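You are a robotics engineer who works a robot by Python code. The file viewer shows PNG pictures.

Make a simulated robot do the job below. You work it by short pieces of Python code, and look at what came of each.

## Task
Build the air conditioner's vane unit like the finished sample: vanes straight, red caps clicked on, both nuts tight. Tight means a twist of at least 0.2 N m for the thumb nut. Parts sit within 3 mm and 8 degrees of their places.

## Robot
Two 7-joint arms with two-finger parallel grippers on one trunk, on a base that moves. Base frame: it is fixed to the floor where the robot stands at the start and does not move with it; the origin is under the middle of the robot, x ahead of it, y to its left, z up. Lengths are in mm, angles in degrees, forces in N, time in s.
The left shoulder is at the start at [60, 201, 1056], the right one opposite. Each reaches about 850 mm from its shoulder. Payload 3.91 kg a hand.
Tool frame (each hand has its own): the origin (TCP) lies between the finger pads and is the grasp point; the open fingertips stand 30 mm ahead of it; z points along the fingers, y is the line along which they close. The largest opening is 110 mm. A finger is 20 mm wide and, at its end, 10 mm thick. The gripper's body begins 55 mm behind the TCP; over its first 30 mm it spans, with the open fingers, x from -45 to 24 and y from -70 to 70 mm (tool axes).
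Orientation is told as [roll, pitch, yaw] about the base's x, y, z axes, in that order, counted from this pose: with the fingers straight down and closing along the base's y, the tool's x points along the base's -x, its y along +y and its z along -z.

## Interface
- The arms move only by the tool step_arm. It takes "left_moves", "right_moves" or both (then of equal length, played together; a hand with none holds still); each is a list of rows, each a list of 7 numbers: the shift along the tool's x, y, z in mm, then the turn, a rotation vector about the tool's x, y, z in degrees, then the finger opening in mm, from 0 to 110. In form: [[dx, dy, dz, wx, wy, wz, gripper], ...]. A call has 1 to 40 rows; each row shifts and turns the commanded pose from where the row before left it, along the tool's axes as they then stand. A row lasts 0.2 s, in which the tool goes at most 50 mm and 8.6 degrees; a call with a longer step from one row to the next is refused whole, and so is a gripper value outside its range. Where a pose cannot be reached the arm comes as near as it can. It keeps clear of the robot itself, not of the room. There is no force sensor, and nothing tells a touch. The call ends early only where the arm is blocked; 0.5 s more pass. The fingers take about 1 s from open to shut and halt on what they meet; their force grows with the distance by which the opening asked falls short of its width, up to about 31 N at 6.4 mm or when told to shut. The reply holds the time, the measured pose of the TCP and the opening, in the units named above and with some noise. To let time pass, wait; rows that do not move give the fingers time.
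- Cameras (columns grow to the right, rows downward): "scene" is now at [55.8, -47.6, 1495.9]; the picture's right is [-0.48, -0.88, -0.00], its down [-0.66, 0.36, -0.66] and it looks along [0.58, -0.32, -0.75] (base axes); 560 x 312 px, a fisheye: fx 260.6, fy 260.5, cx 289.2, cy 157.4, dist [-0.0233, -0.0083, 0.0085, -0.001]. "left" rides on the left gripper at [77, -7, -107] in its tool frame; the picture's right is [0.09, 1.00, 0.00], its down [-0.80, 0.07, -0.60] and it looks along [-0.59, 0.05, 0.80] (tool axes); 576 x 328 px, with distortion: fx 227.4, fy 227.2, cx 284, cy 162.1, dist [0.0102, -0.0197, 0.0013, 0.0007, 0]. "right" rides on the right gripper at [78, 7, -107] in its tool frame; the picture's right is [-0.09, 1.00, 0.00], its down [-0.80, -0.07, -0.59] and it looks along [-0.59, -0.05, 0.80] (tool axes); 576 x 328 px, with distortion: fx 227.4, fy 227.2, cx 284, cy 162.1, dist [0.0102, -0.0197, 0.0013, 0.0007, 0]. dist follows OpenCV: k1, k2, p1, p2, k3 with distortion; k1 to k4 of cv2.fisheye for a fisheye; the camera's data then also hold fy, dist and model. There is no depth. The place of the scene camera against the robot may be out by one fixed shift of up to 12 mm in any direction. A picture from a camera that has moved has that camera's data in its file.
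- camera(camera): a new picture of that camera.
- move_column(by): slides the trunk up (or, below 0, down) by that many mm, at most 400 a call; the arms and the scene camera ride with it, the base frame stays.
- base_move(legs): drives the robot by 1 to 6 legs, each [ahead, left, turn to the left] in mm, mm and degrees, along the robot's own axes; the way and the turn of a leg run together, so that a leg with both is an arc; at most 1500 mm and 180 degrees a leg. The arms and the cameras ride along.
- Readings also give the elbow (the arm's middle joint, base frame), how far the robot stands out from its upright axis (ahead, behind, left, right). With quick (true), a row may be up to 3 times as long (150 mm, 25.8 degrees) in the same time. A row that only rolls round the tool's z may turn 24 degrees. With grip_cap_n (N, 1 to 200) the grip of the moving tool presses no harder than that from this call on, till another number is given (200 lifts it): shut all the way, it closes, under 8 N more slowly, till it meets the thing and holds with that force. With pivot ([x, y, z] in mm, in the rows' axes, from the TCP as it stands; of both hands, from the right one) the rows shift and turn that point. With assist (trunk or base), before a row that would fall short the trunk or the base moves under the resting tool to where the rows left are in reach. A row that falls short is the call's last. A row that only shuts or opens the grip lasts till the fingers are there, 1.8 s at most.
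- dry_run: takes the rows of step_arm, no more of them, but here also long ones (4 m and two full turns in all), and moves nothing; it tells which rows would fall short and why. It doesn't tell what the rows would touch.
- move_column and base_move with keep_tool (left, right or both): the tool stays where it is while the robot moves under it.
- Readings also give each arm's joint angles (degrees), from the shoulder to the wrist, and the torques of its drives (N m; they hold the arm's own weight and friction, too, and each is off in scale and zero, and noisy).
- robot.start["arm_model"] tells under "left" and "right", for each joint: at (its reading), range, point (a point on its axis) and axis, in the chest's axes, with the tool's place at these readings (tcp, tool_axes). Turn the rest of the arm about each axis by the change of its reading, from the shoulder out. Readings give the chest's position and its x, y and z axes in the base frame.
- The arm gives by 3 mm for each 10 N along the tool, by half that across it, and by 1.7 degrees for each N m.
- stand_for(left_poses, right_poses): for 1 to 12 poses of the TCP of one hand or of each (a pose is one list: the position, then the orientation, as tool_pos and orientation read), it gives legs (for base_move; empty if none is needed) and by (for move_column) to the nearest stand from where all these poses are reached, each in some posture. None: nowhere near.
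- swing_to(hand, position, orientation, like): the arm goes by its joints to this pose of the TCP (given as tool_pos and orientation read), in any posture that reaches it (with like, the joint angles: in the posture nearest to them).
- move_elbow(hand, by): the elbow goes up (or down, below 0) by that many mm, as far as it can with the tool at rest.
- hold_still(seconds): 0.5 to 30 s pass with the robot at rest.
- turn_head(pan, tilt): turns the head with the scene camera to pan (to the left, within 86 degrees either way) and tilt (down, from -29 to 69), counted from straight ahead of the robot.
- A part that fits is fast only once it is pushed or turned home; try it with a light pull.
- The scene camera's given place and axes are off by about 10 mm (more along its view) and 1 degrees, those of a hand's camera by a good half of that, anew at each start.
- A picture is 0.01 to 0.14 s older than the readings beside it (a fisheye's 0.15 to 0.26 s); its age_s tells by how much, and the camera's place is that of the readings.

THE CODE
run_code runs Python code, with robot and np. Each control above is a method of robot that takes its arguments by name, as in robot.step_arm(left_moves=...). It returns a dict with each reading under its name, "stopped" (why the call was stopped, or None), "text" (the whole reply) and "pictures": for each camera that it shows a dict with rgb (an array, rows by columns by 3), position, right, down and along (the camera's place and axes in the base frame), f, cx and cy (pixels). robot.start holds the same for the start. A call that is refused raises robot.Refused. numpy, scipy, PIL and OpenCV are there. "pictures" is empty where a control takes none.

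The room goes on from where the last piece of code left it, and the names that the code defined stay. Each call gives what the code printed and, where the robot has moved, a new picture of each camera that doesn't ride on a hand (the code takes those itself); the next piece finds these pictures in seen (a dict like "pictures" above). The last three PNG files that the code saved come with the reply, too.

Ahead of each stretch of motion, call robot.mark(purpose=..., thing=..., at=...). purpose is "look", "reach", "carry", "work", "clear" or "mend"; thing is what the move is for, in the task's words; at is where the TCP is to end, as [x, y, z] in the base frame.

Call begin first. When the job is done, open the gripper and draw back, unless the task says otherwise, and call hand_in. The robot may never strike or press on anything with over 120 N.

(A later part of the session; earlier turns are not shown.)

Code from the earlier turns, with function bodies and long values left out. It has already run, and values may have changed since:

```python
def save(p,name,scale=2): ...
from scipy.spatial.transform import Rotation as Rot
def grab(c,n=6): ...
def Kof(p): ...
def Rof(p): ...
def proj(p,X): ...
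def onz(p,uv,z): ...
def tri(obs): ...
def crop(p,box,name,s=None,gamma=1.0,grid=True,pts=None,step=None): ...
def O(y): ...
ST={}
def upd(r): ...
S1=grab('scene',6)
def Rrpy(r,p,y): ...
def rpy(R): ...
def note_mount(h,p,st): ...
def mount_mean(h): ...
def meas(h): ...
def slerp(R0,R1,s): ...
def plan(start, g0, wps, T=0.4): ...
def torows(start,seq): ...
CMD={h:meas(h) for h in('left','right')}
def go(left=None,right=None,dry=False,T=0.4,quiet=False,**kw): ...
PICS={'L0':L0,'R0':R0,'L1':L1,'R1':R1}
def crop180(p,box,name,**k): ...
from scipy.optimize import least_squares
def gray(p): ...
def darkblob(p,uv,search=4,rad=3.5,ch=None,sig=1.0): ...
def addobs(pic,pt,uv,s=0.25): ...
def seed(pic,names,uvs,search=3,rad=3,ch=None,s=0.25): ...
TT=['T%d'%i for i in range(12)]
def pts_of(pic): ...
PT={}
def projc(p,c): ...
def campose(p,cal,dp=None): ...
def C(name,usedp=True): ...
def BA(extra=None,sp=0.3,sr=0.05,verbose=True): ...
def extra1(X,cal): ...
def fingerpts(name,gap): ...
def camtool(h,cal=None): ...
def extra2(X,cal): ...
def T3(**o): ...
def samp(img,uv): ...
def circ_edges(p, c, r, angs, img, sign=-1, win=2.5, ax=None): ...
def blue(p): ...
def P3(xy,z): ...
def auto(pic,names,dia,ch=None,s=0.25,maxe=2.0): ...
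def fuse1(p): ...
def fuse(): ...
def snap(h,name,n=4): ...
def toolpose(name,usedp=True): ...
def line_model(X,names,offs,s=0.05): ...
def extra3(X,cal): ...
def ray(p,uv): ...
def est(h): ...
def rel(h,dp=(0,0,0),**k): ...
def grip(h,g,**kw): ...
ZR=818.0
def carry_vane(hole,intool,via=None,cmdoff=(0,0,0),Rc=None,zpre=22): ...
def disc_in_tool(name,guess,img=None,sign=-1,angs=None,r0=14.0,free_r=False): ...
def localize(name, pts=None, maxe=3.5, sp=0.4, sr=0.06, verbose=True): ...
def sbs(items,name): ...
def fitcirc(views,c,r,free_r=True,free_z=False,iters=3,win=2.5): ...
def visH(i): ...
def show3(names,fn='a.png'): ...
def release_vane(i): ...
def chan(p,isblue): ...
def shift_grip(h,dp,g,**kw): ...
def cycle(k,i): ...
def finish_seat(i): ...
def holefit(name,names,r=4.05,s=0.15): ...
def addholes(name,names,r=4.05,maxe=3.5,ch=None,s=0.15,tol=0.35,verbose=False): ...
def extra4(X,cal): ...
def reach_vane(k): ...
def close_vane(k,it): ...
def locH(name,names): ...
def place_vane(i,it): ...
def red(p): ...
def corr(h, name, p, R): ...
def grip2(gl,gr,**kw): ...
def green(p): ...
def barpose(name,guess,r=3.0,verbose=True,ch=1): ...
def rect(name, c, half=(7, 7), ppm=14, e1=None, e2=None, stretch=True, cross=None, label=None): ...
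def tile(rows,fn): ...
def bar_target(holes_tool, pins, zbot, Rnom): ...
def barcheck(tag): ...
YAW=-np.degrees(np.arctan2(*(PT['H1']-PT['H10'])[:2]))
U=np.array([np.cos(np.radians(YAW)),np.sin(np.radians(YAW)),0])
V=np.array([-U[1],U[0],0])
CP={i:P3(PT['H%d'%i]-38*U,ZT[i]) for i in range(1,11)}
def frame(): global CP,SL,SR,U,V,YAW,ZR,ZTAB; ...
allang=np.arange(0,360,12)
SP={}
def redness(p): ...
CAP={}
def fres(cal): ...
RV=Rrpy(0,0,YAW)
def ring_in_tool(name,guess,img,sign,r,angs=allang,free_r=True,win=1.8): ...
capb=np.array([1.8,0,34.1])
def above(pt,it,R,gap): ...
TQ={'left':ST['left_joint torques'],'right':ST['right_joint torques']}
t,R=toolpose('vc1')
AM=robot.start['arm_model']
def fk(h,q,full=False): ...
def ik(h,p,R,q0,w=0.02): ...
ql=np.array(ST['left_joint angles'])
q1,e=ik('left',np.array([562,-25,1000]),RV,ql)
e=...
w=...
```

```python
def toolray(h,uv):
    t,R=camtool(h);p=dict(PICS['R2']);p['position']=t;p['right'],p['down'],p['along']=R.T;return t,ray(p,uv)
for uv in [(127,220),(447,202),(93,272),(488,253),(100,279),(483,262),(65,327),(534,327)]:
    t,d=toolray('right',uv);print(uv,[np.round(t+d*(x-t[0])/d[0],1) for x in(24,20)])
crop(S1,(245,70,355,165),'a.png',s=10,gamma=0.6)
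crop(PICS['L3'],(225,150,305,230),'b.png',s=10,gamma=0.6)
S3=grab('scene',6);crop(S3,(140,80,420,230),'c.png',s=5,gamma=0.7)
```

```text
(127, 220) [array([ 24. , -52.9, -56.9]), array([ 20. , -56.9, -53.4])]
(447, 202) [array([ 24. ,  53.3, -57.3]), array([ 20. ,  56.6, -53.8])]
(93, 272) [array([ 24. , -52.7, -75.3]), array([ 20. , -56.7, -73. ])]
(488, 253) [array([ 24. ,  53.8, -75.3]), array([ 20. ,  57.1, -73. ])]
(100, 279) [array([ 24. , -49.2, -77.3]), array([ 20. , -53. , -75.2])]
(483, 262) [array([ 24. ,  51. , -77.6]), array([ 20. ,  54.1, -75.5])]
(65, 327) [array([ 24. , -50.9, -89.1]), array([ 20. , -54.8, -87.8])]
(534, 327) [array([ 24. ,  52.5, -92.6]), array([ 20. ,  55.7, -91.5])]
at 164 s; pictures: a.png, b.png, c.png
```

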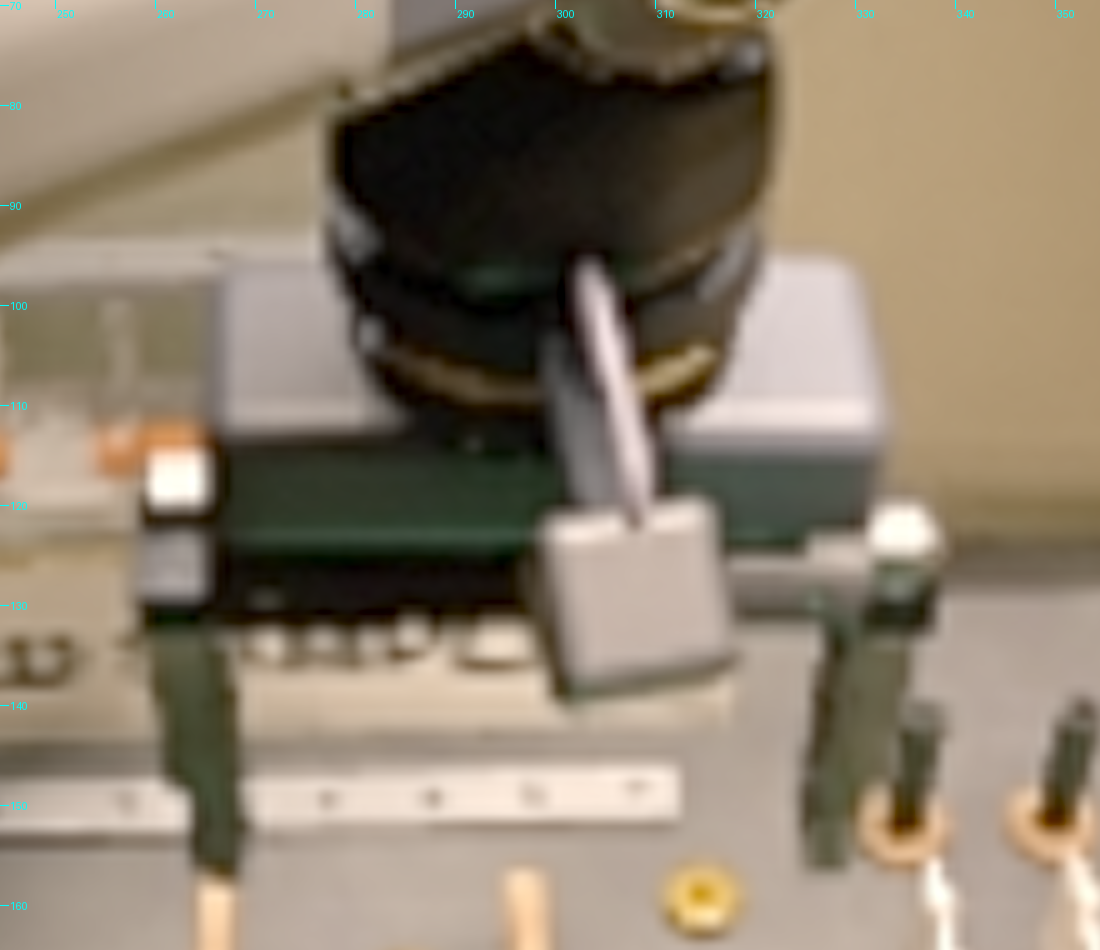

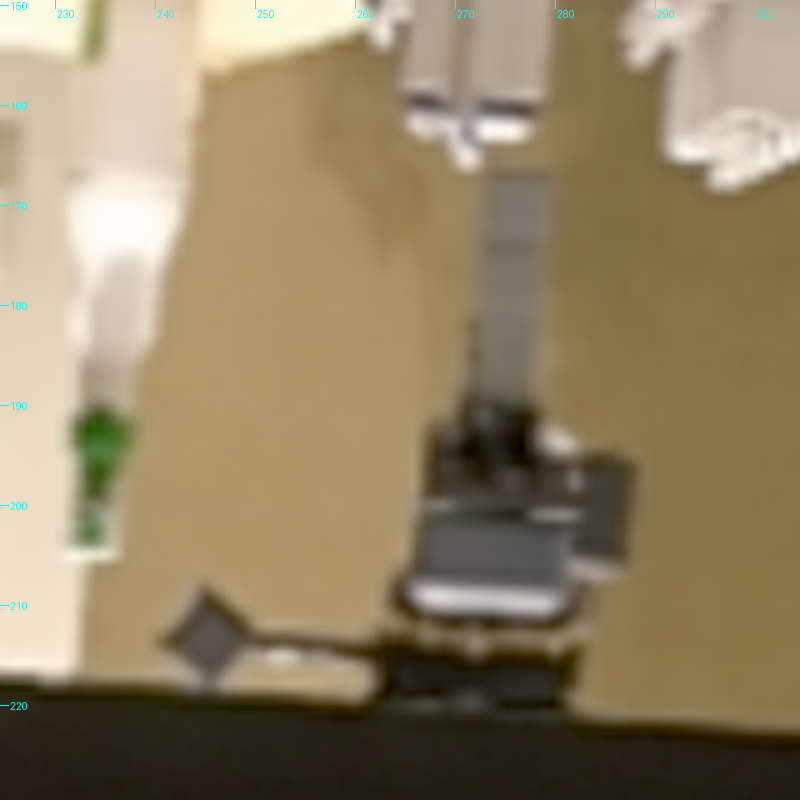

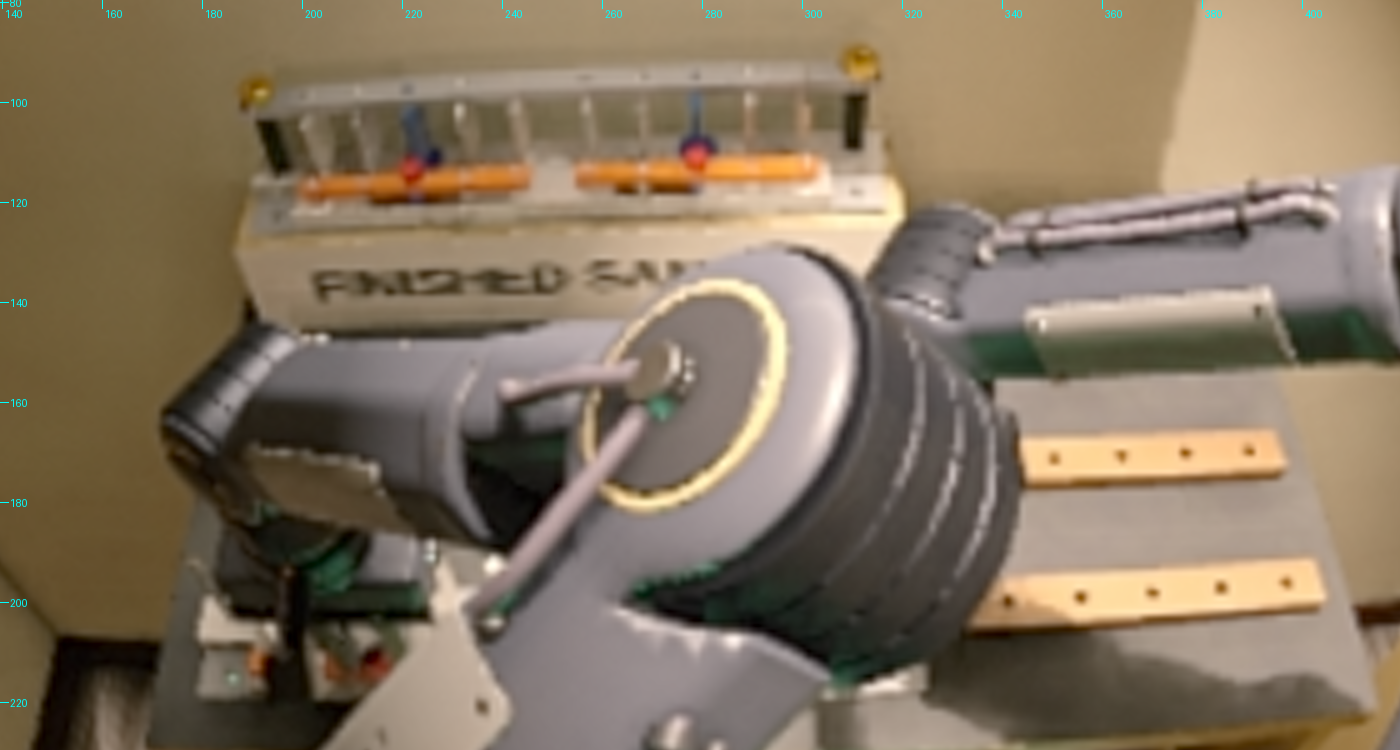

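```python
pl=CMD['left'][0];pr=CMD['right'][0]
gc=P3(CAP['cap2'],0)+1.3*V
wl=[dict(p=P3(pl,960),v=120),dict(p=P3(gc,945)+[2.4,-2.4,0],v=200,g=20),dict(p=P3(gc,851)+[2.4,-2.4,-1],v=100)]
wr=[dict(p=P3(pr,960),v=130),dict(p=P3(SP['sp2'],950)+[2,-0.6,0],v=200,g=30),dict(p=P3(SP['sp2'],905)+[2,-0.6,-2],v=80)]
robot.mark(purpose='reach',thing='second red cap and second spacer',at=list(wl[-1]['p']))
go(wl,wr)
snap('left','pc2');snap('right','ps2');addholes('pc2',TT,r=3.5);addholes('ps2',TT,r=3.5);localize('pc2');localize('ps2')
for n in('pc2','ps2'): t,R=toolpose(n);print(n,t,rpy(R))
c,r,e,E=fitcirc([(C('ps2'),gray(PICS['ps2']),allang,1)],SP['sp2'],3.4,win=1.8);print(c,r,e)
tile([[rect('pc2',CAP['cap2'],half=(35,35),ppm=8,cross=[7]),rect('ps2',SP['sp2'],half=(35,35),ppm=8,cross=[8])]],'b.png')
crop(PICS['pc2'],(0,0,576,240),'a.png',s=3,gamma=0.7)
```

```text
left cmd [779.71  44.08 850.  ] [-0.07 -0.26 -4.33] meas [779.3, 47.6, 849.7] [0.0, 0.0, -4.5] gap 19.4 q [-24.2, 79.7, -80.9, 71.0, -117.4, -70.8, 138.7] t 168.3
right cmd [ 766.55 -483.65  903.  ] [ 0.   -0.25 -4.41] meas [764.0, -482.1, 905.7] [0.0, 0.0, -4.1] gap 30.1 q [17.5, 58.7, 35.2, 60.3, -51.8, 75.6, 19.6] t 168.3
pc2 n 6 dp [ 0.02  0.03 -0.07 -0.29 -0.33 -0.31] rms 0.06
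ps2 n 4 dp [ 0.02 -0.04 -0.03  0.36  0.09  0.21] rms 0.03
pc2 [778.67  46.86 849.94] [ 0.06  0.01 -4.51]
ps2 [ 764.35 -482.14  906.22] [ 0.01 -0.03 -4.19]
[ 764.23 -483.04  864.77] 3.6604436830209632 0.17070357068057684
at 168 s; pictures: scene, b.png, a.png
```

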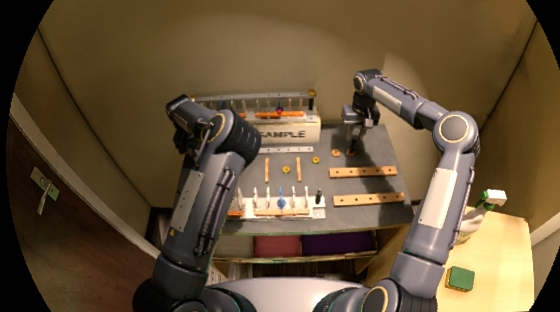

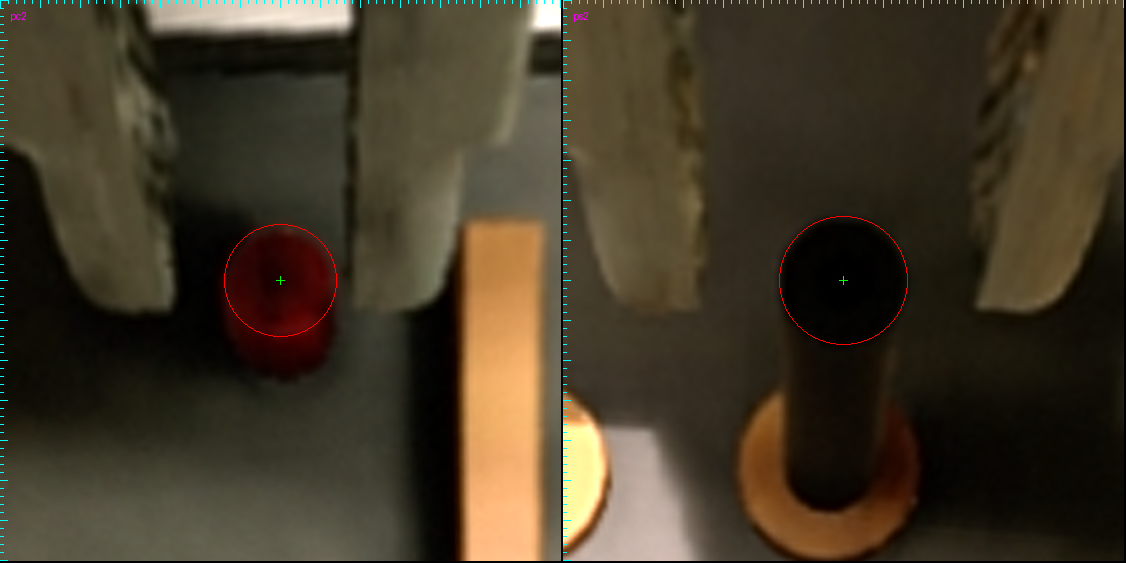

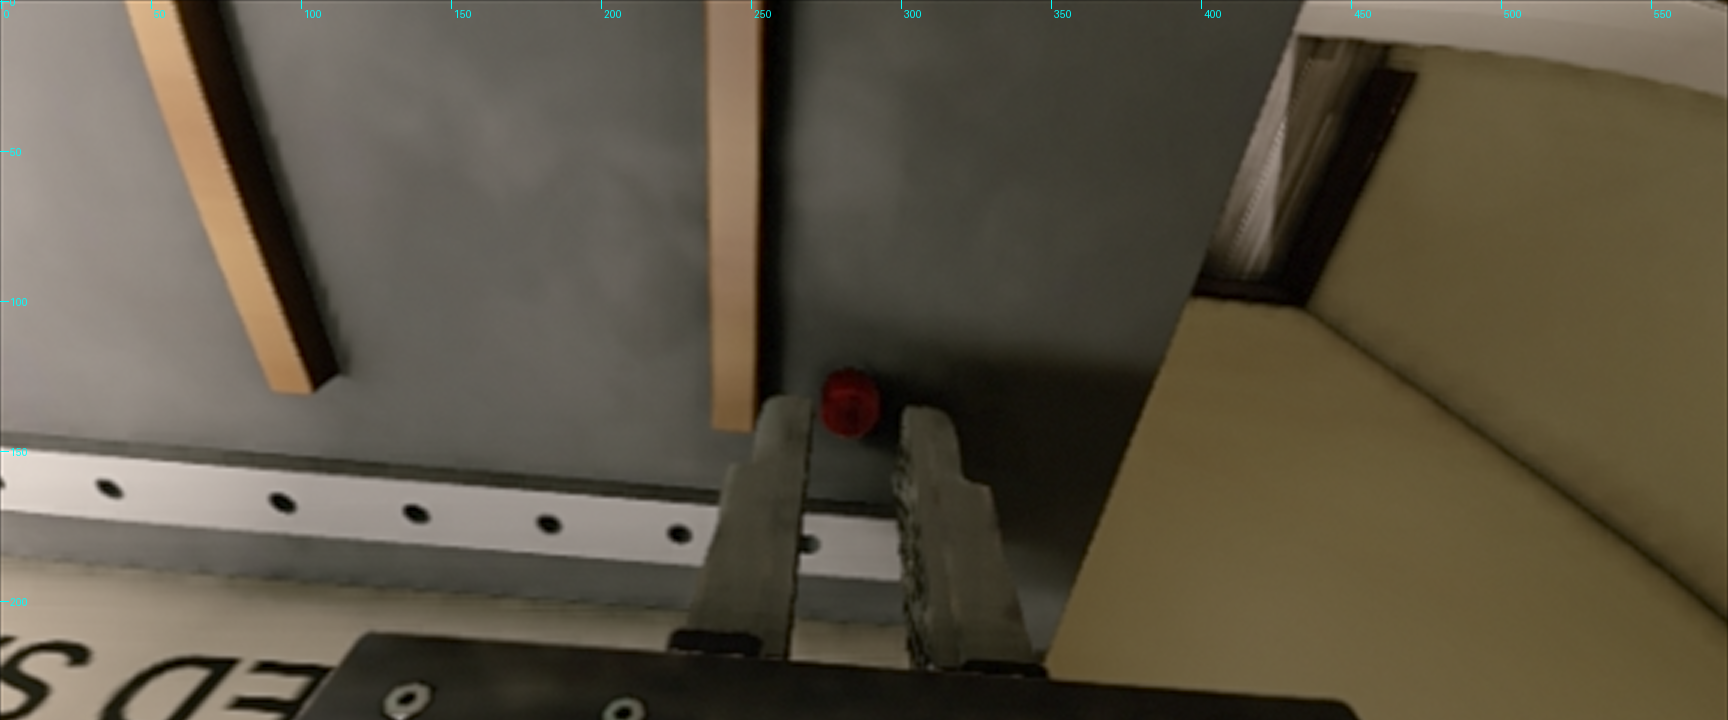

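```python
wl=[dict(**corr('left','pc2',P3(CAP['cap2'],833.5)+1.0*V-0.3*U,RV),v=30)];wr=[dict(**corr('right','ps2',P3((764.2,-483.0),870),RV),v=50)]
go(wl,wr)
snap('left','gc2');addholes('gc2',TT,r=3.5);localize('gc2');t,R=toolpose('gc2');ic=R.T@(CAP['cap2']-t);print('cap in tool',ic)
assert abs(ic[1])<2.6 and abs(ic[0])<3 and 19<ic[2]<24.5
grip2(0,0)
snap('left','cc2');snap('right','cs2');addholes('cc2',TT,r=3.5);addholes('cs2',TT,r=3.5);localize('cs2');localize('cc2')
t,R=toolpose('cs2');print(t,rpy(R));isp,E2=ring_in_tool('cs2',R.T@(SP['sp2']-t),gray(PICS['cs2']),1,8,angs=np.r_[-50:51:10],free_r=False)
isb,E3=ring_in_tool('cs2',R.T@(P3(SP['sp2'],ZTAB+5)-t),gray(PICS['cs2']),1,8,angs=np.arange(100,261,10),free_r=False)
t,R=toolpose('cc2');print(t,rpy(R));ic=R.T@(CAP['cap2']-t);print(ic)
sbs([(PICS['cc2'],(235,100,335,210),dict(s=8,gamma=0.6)),(PICS['cs2'],(235,85,335,195),dict(s=8,gamma=0.5,pts=np.r_[E2,E3]))],'a.png')
```

```text
left cmd [778.03  43.42 833.56] [-0.12 -0.27 -4.23] meas [776.6, 45.5, 835.9] [0.0, 0.0, -4.5] gap 19.4 q [-23.7, 81.0, -79.8, 71.5, -116.4, -69.1, 138.3] t 169.8
right cmd [ 766.4  -484.51  866.78] [-0.01 -0.22 -4.64] meas [763.3, -483.1, 868.8] [0.1, 0.2, -4.7] gap 30.1 q [19.1, 62.4, 35.2, 61.0, -54.4, 72.1, 21.0] t 169.8
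gc2 n 6 dp [ 0.04  0.01  0.02  0.37  0.17 -0.76] rms 0.06
cap in tool [-0.21 -0.47 23.59]
gaps 12.8 15.2 None
cs2 n 3 dp [-0.03 -0.   -0.01  0.18  0.03 -0.14] rms 0.07
cc2 n 5 dp [ 0.05  0.    0.05  0.4   0.17 -0.7 ] rms 0.06
[ 764.27 -483.09  868.73] [ 0.06  0.14 -4.78]
cs2 centre [ 764.27 -482.92  864.77] in tool [0.01 0.17 3.96] r 8 e 0.03 11
cs2 centre [ 764.44 -482.96  804.77] in tool [-0.31  0.08 63.96] r 8 e 0.06 17
[777.03  45.34 835.7 ] [ 0.11  0.15 -4.5 ]
[-0.26 -0.19 24.06]
at 171 s; pictures: scene, a.png
```

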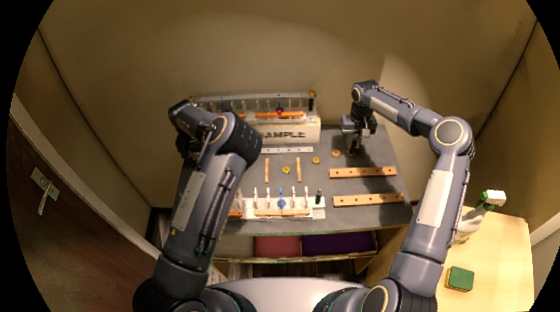

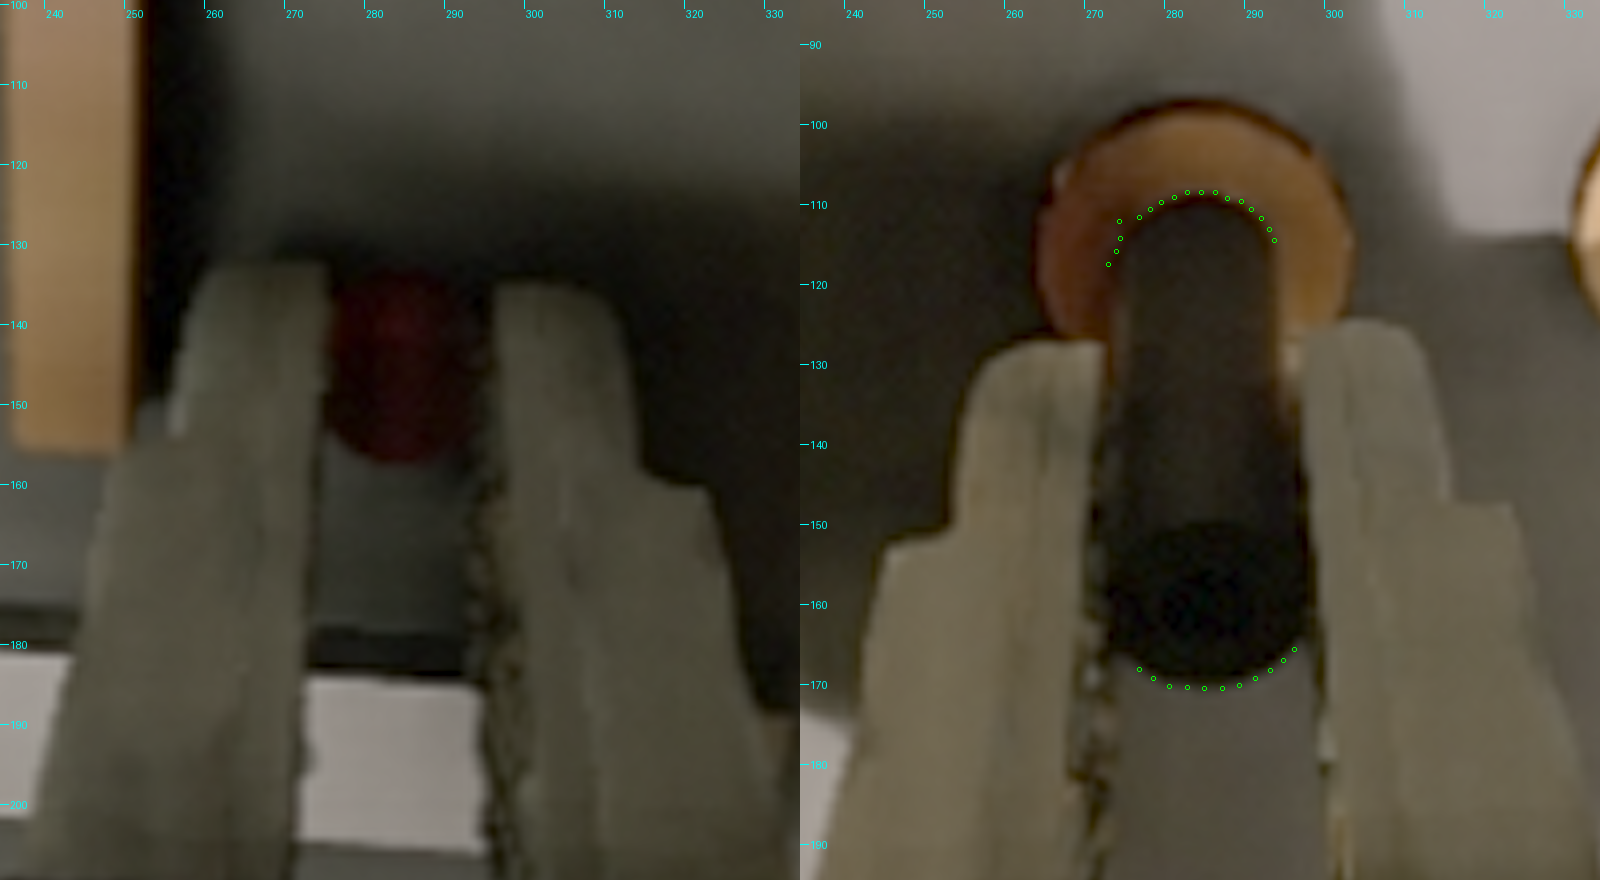

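```python
capb=np.array([0.4,0,36.0]);spb=np.array([-0.1,0.1,64.0])
tl=above(CP[8],capb,RV,5);pl,Rl=CMD['left'];pr,Rr=CMD['right'];oL=np.array([1.8,-2.4,-1.4])
wl=[dict(p=P3(pl,900),v=130),dict(p=P3(pl,960)-30*U-30*V,v=180),dict(p=P3(tl,960)-5*U+oL,v=210),dict(p=P3(tl,915)-2*U+oL,v=100),dict(p=tl+oL,v=55)]
wr=[dict(p=pr+[0,0,65],v=80),dict(p=P3(pr,985),v=100,R=Rrpy(0,-0.25,YAW))]
r=go(wl,wr,dry=True)
if 'every row' in r['text']:
    robot.mark(purpose='carry',thing='red cap to the right blue pin',at=list(tl))
    go(wl,wr)
    snap('left','qc2');t,R=toolpose('qc2');print(rpy(R),t+R@capb-CP[8],ST['left_elbow'])
    rows=[[rect('qc2',CP[i],half=(5,5),ppm=28,cross=[1.1]) for i in range(6,11)],[rect('qc2',P3(CP[i],ZR+18),half=(5,5),ppm=28,cross=[3]) for i in range(6,11)],
    [rect('qc2',t+R@(capb-[0,0,12]),half=(10,10),ppm=14,cross=[7]),rect('qc2',t+R@capb,half=(10,10),ppm=14,cross=[7])]]
    tile(rows,'a.png');crop(PICS['qc2'],(140,60,430,220),'b.png',s=5,gamma=0.7)
```

```text
19 rows every row is in reach
left cmd [ 548.62 -219.03  884.47] [-0.12 -0.27 -4.23] meas [546.0, -216.2, 884.8] [0.1, 0.1, -4.6] gap 12.8 q [-82.4, 85.4, -80.0, 110.2, -109.7, -70.5, 158.8] t 174.8
right cmd [ 766.4  -484.51  985.  ] [ 0.   -0.25 -4.41] meas [763.8, -485.2, 987.0] [0.1, -0.2, -4.2] gap 15.2 q [15.2, 54.0, 38.7, 54.9, -50.3, 85.3, 17.3] t 174.8
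[ 0.07  0.1  -4.55] [-0.95  0.73  4.57] [261.7, -302.6, 1195.1]
at 175 s; pictures: scene, a.png, b.png
```

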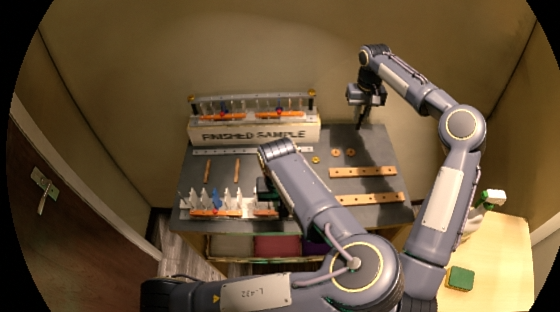

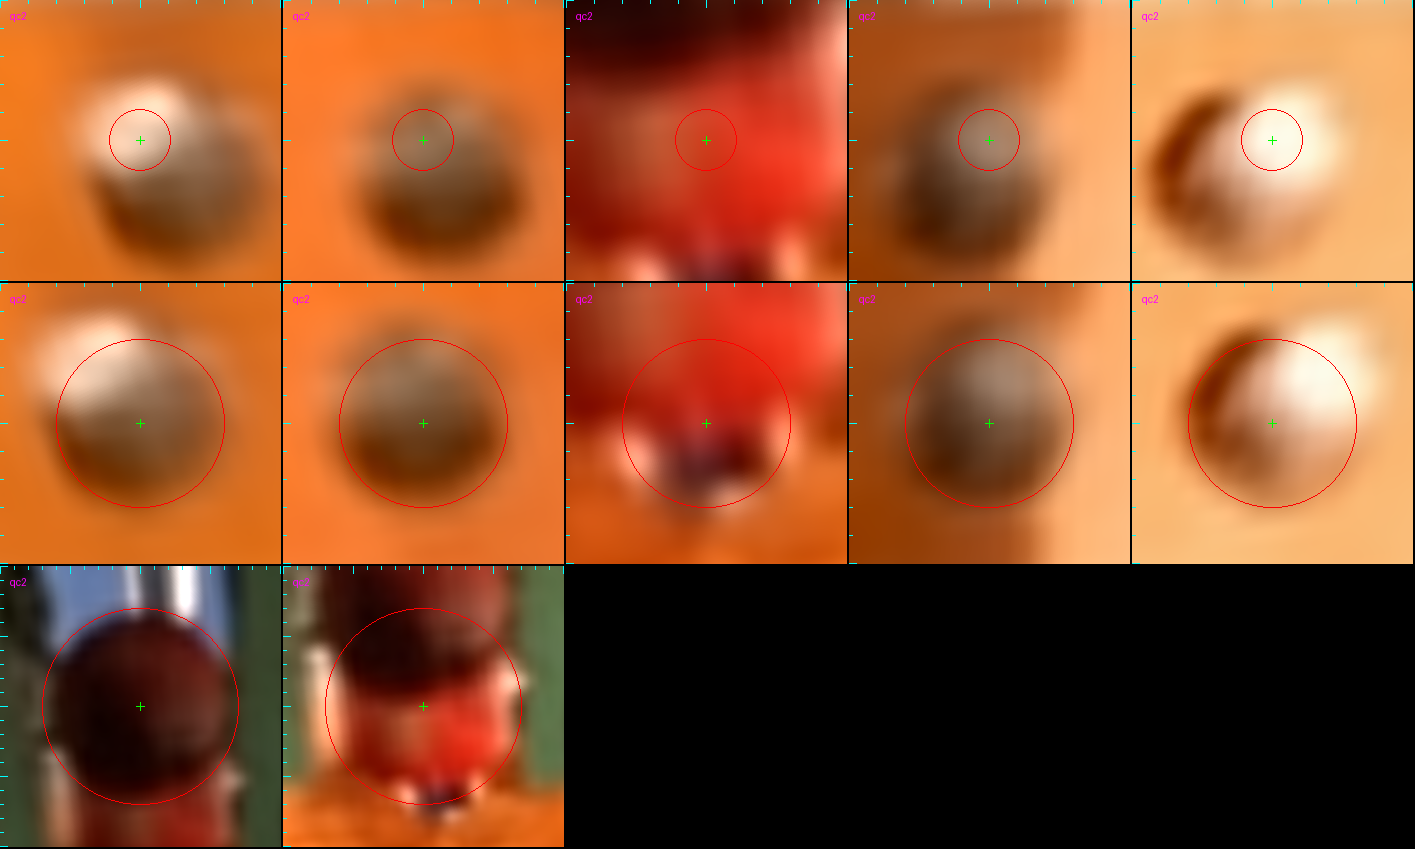

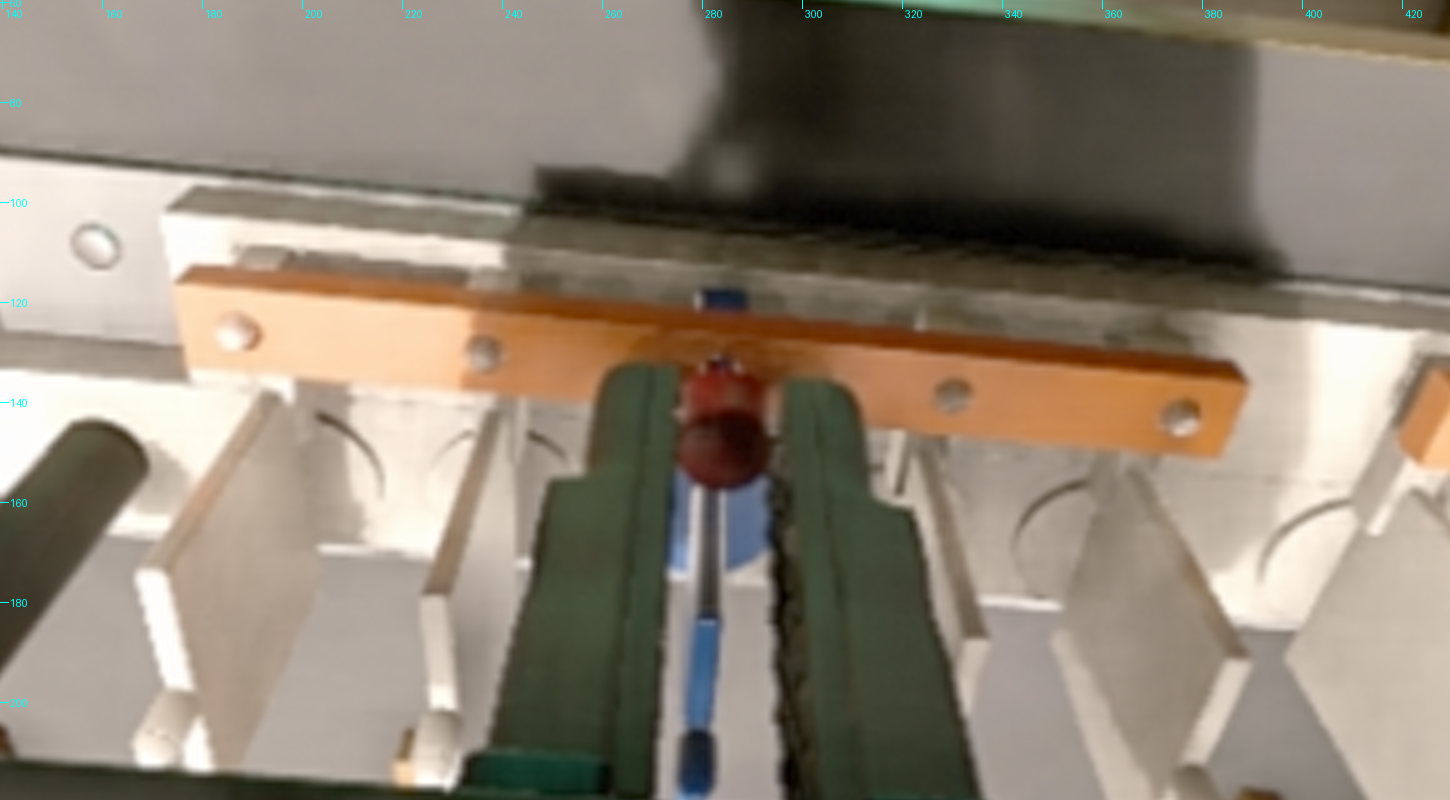

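```python
TQ['left']=ST['left_joint torques']
go([rel('left',(1.5,-0.8,-1.5),v=5),rel('left',(1.6,-0.8,-8.5),v=8)],T=0.2)
snap('left','rc2');t,R=toolpose('rc2');print(rpy(R),t+R@capb-CP[8],np.array(ST['left_joint torques'])-TQ['left'])
rows=[[rect('rc2',CP[i],half=(5,5),ppm=28,cross=[1.1]) for i in(6,7,9,10)]+[rect('rc2',t+R@(capb-[0,0,12]),half=(10,10),ppm=14,cross=[7])]]
tile(rows,'a.png')
```

```text
left cmd [ 550.22 -219.83  875.97] [-0.12 -0.27 -4.23] meas [547.1, -217.2, 880.2] [0.1, 0.1, -4.6] gap 12.8 q [-82.0, 85.8, -79.4, 109.8, -109.2, -70.0, 158.7] t 176.4
[ 0.11  0.06 -4.56] [ 1.4  -0.81 -0.42] [1.51 2.17 2.33 0.28 0.17 0.13 0.05]
at 176 s; pictures: scene, a.png
```

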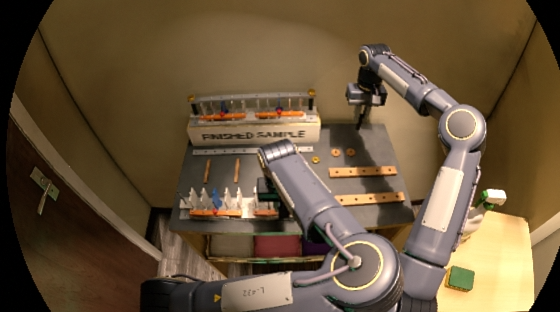

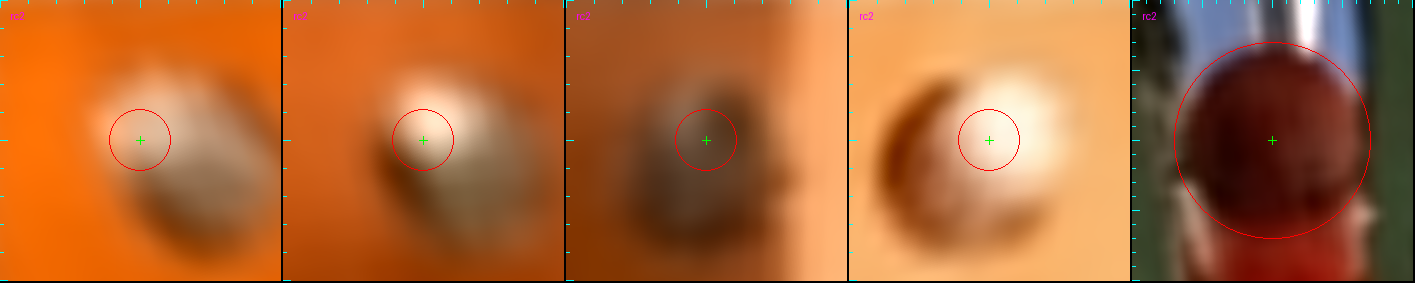

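```python
robot.mark(purpose='mend',thing='red cap onto the right blue pin',at=[546.5,-216.5,883])
go([rel('left',(0,0,4),v=20),rel('left',(-1.0,0.3,6.5),v=10)],T=0.2)
snap('left','rc2b');t,R=toolpose('rc2b');print(rpy(R),t+R@capb-CP[8],np.array(ST['left_joint torques'])-TQ['left'])
rows=[[rect('rc2b',CP[i],half=(5,5),ppm=28,cross=[1.1]) for i in(6,7,9,10)]+[rect('rc2b',t+R@(capb-[0,0,12]),half=(10,10),ppm=14,cross=[7])],[rect('rc2b',P3(CP[i],ZR+18),half=(5,5),ppm=28,cross=[3]) for i in range(6,11)]]
tile(rows,'a.png')
sbs([(PICS[n],(262,112,308,170),dict(s=9,gamma=0.6)) for n in('qc1','rc1','qc2','rc2b')],'b.png')
```

```text
left cmd [ 549.22 -219.53  882.47] [-0.12 -0.27 -4.23] meas [548.5, -217.9, 884.2] [0.1, 0.1, -4.6] gap 12.8 q [-82.2, 85.5, -79.7, 109.7, -109.7, -70.4, 159.0] t 177.5
[ 0.16  0.08 -4.54] [ 1.61 -1.19  3.41] [ 0.01 -0.42 -0.27 -0.47 -0.11 -0.12  0.08]
at 178 s; pictures: scene, a.png, b.png
```

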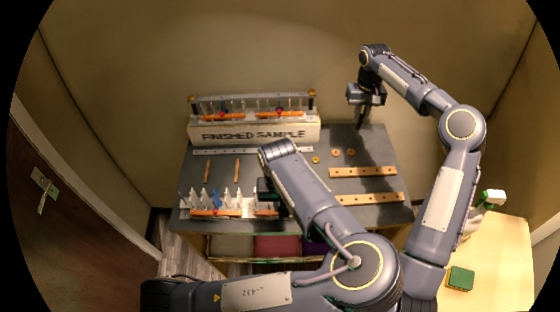

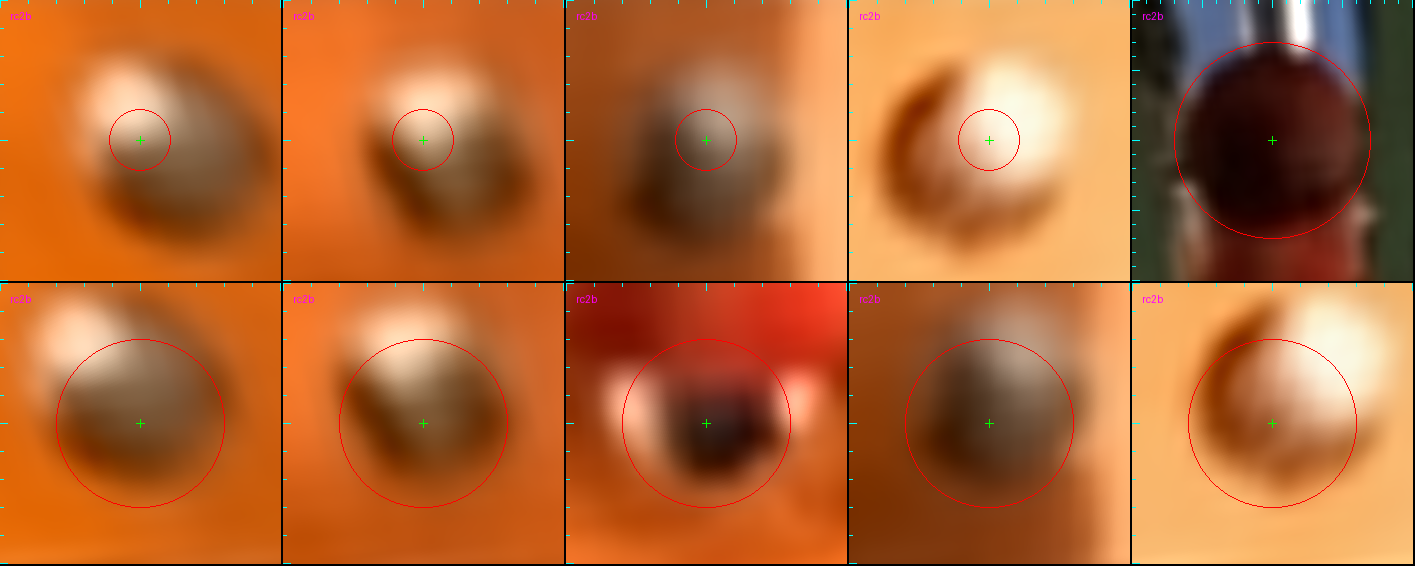

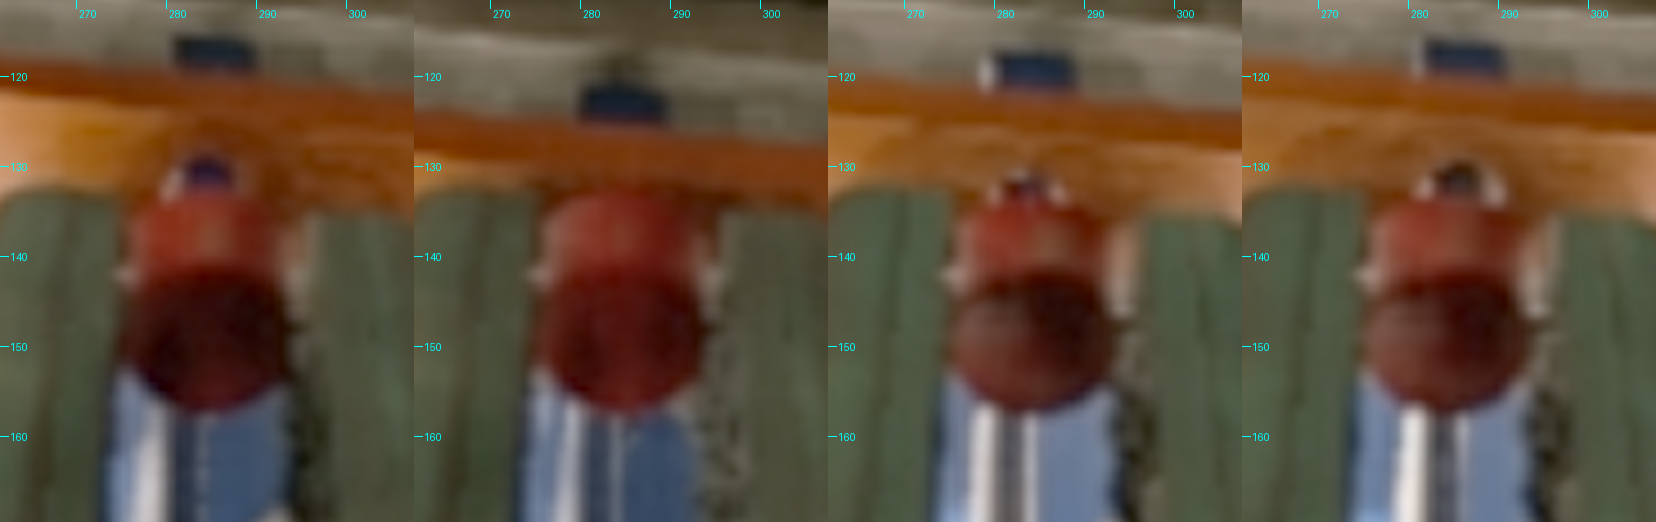

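```python
go([rel('left',(-0.2,0.3,-3.5),v=8)],T=0.2)
snap('left','rc2c');t,R=toolpose('rc2c');print(rpy(R),t+R@capb-CP[8],np.array(ST['left_joint torques'])-TQ['left'])
rows=[[rect('rc2c',CP[i],half=(5,5),ppm=28,cross=[1.1]) for i in(6,7,9,10)]+[rect('rc2c',t+R@(capb-[0,0,12]),half=(10,10),ppm=14,cross=[7])],[rect('rc2c',P3(CP[i],ZR+18),half=(5,5),ppm=28,cross=[3]) for i in range(6,11)]]
tile(rows,'a.png')
```

```text
left cmd [ 549.02 -219.23  878.97] [-0.12 -0.27 -4.23] meas [547.6, -217.4, 880.2] [0.1, 0.2, -4.6] gap 12.8 q [-81.9, 85.7, -79.3, 109.9, -109.3, -69.9, 158.7] t 178.7
[ 0.1   0.15 -4.54] [ 1.07 -0.55 -0.42] [ 0.91  0.02  0.09 -0.1   0.03  0.17  0.02]
at 179 s; pictures: scene, a.png
```

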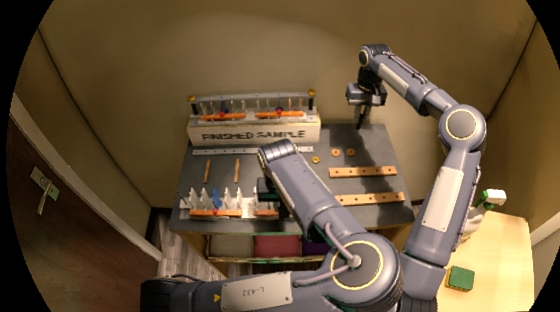

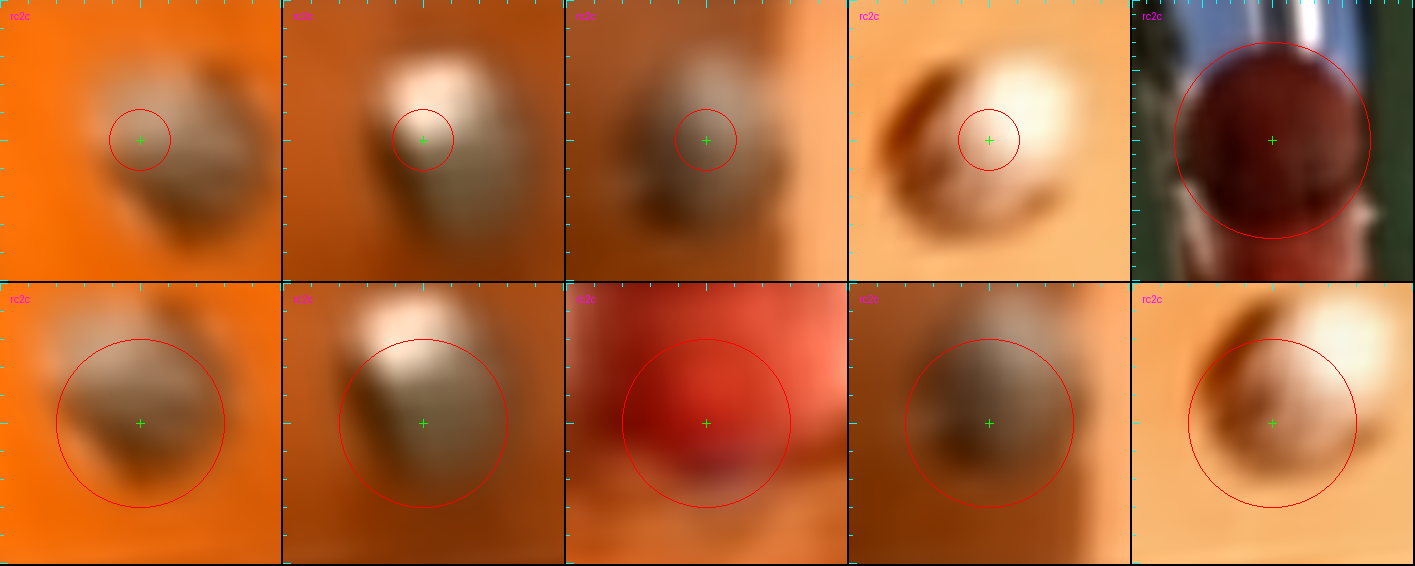

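```python
go([rel('left',(0,0,-4),v=8)],T=0.2)
snap('left','rc2d');t,R=toolpose('rc2d');print(rpy(R),t+R@capb-CP[8],np.array(ST['left_joint torques'])-TQ['left'])
sbs([(PICS[n],(262,112,308,170),dict(s=9,gamma=0.6)) for n in('rc1','rc2','rc2c','rc2d')],'b.png')
```

```text
left cmd [ 549.02 -219.23  874.97] [-0.12 -0.27 -4.23] meas [547.2, -217.2, 875.9] [0.1, 0.2, -4.6] gap 12.8 q [-81.8, 86.0, -78.8, 110.1, -108.7, -69.4, 158.4] t 179.8
[ 0.1   0.17 -4.57] [ 0.97 -0.38 -5.15] [-0.03  0.18 -0.19 -0.2   0.13  0.33  0.01]
at 180 s; pictures: scene, b.png
```

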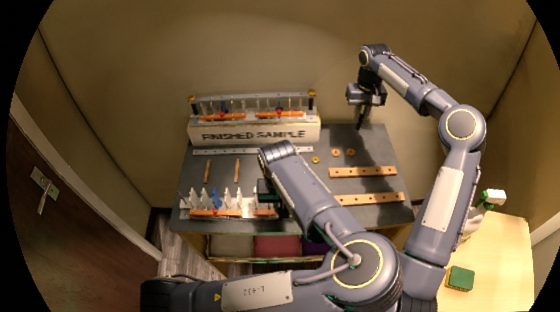

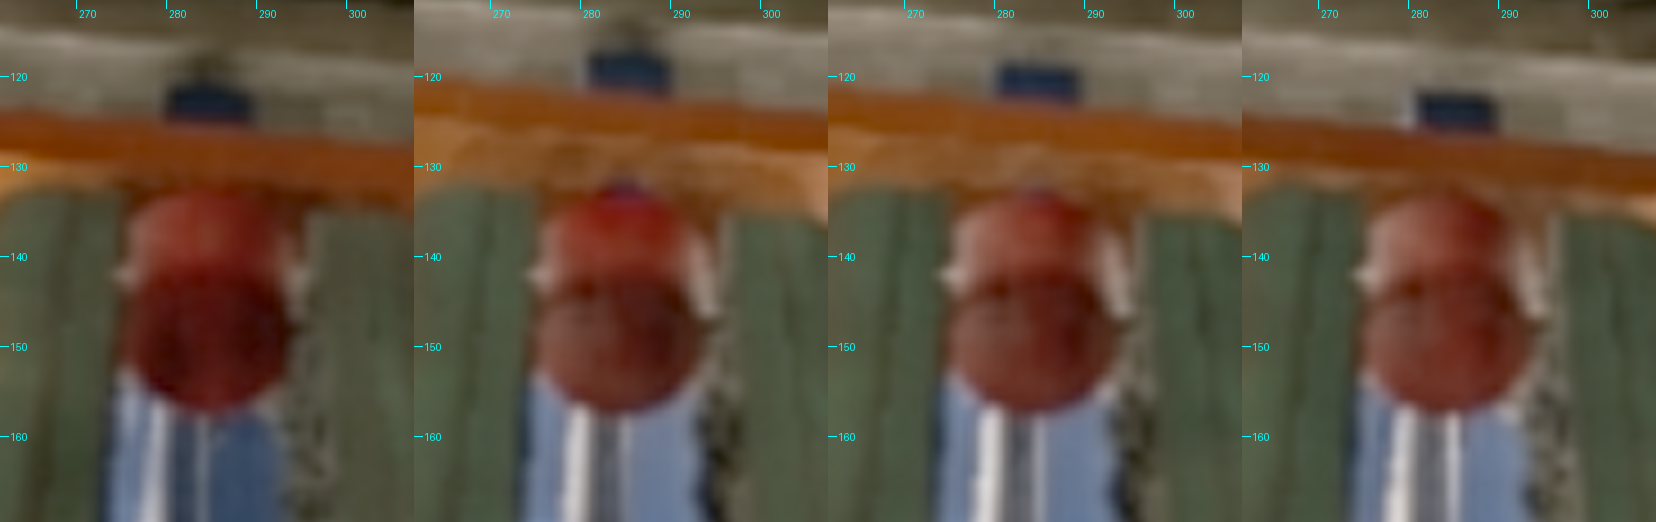

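```python
robot.mark(purpose='work',thing='red cap pressed home and tried by a light pull',at=[547,-217,875])
go([rel('left',(0.3,0,-11.3),v=9)],T=0.2)
snap('left','tc2');t,R=toolpose('tc2');print(t+R@capb-P3(CP[8],ZR+18),np.array(ST['left_joint torques'])-TQ['left']);zs=t[2]
go([rel('left',(-0.8,0.3,11.5),v=20)],T=0.2)
snap('left','uc2');t,R=toolpose('uc2');print(t+R@capb-P3(CP[8],ZR+18),np.array(ST['left_joint torques'])-TQ['left'],t[2]-zs)
sbs([(PICS[n],(225,100,345,200),dict(s=6,gamma=0.6)) for n in('tc2','uc2')],'a.png')
```

```text
left cmd [ 549.32 -219.23  863.67] [-0.12 -0.27 -4.23] meas [545.9, -217.7, 870.8] [0.0, 0.2, -4.6] gap 12.8 q [-81.5, 86.4, -78.2, 110.0, -108.3, -69.0, 158.4] t 181.7
[-0.6  -0.4  -1.81] [2.83 4.11 3.7  0.39 0.44 0.87 0.  ]
left cmd [ 548.52 -218.93  875.17] [-0.12 -0.27 -4.23] meas [546.6, -217.5, 876.4] [0.1, 0.2, -4.5] gap 12.4 q [-81.9, 85.8, -78.7, 110.2, -109.0, -69.3, 158.6] t 182.7
[-0.17 -0.59  2.76] [-0.07 -0.35 -0.36 -0.55 -0.08 -0.06  0.07] 4.568985605511557
at 183 s; pictures: scene, a.png
```

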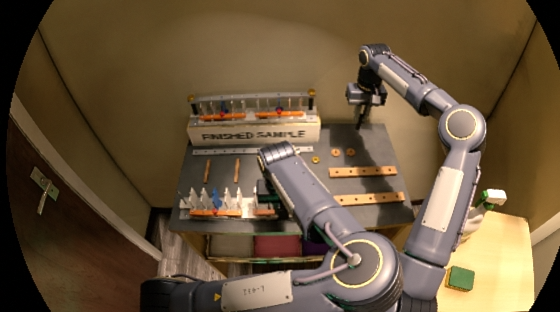

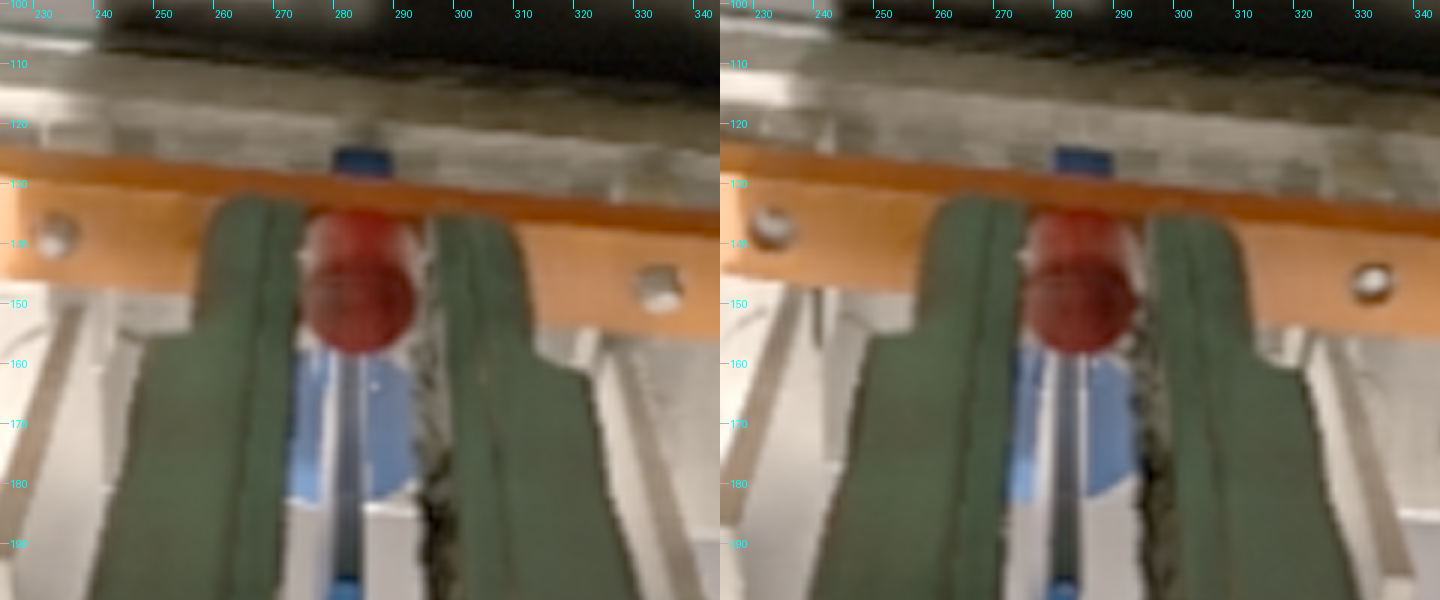

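```python
go([rel('left',(0.3,0.2,-5.2),v=12)],T=0.2)
snap('left','vc2');t,R=toolpose('vc2');print(t+R@capb-P3(CP[8],ZR+18),np.array(ST['left_joint torques'])-TQ['left'])
robot.mark(purpose='clear',thing='red cap',at=[690,270,1000])
grip('left',24);snap('left','wc2')
crop(PICS['wc2'],(150,90,420,215),'b.png',s=6,gamma=0.7)
pl=CMD['left'][0]
wl=[dict(p=P3(pl,975),v=120),dict(p=[690,270,1000],R=Rrpy(0,0,YAW-90),v=220,w=41,g=66)]
go(wl,dry=True)
```

```text
left cmd [ 548.82 -218.73  869.97] [-0.12 -0.27 -4.23] meas [545.3, -216.4, 872.0] [0.1, 0.2, -4.6] gap 12.4 q [-81.7, 86.2, -78.1, 110.4, -108.4, -68.7, 158.3] t 183.7
[-0.84 -0.05 -1.58] [ 0.49 -0.03  0.38  0.43 -0.02  0.03  0.  ]
left gap 24.0 [546.3, -217.1, 870.8] [0.0, 0.1, -4.0] None
18 rows every row is in reach
at 185 s; pictures: scene, b.png
```

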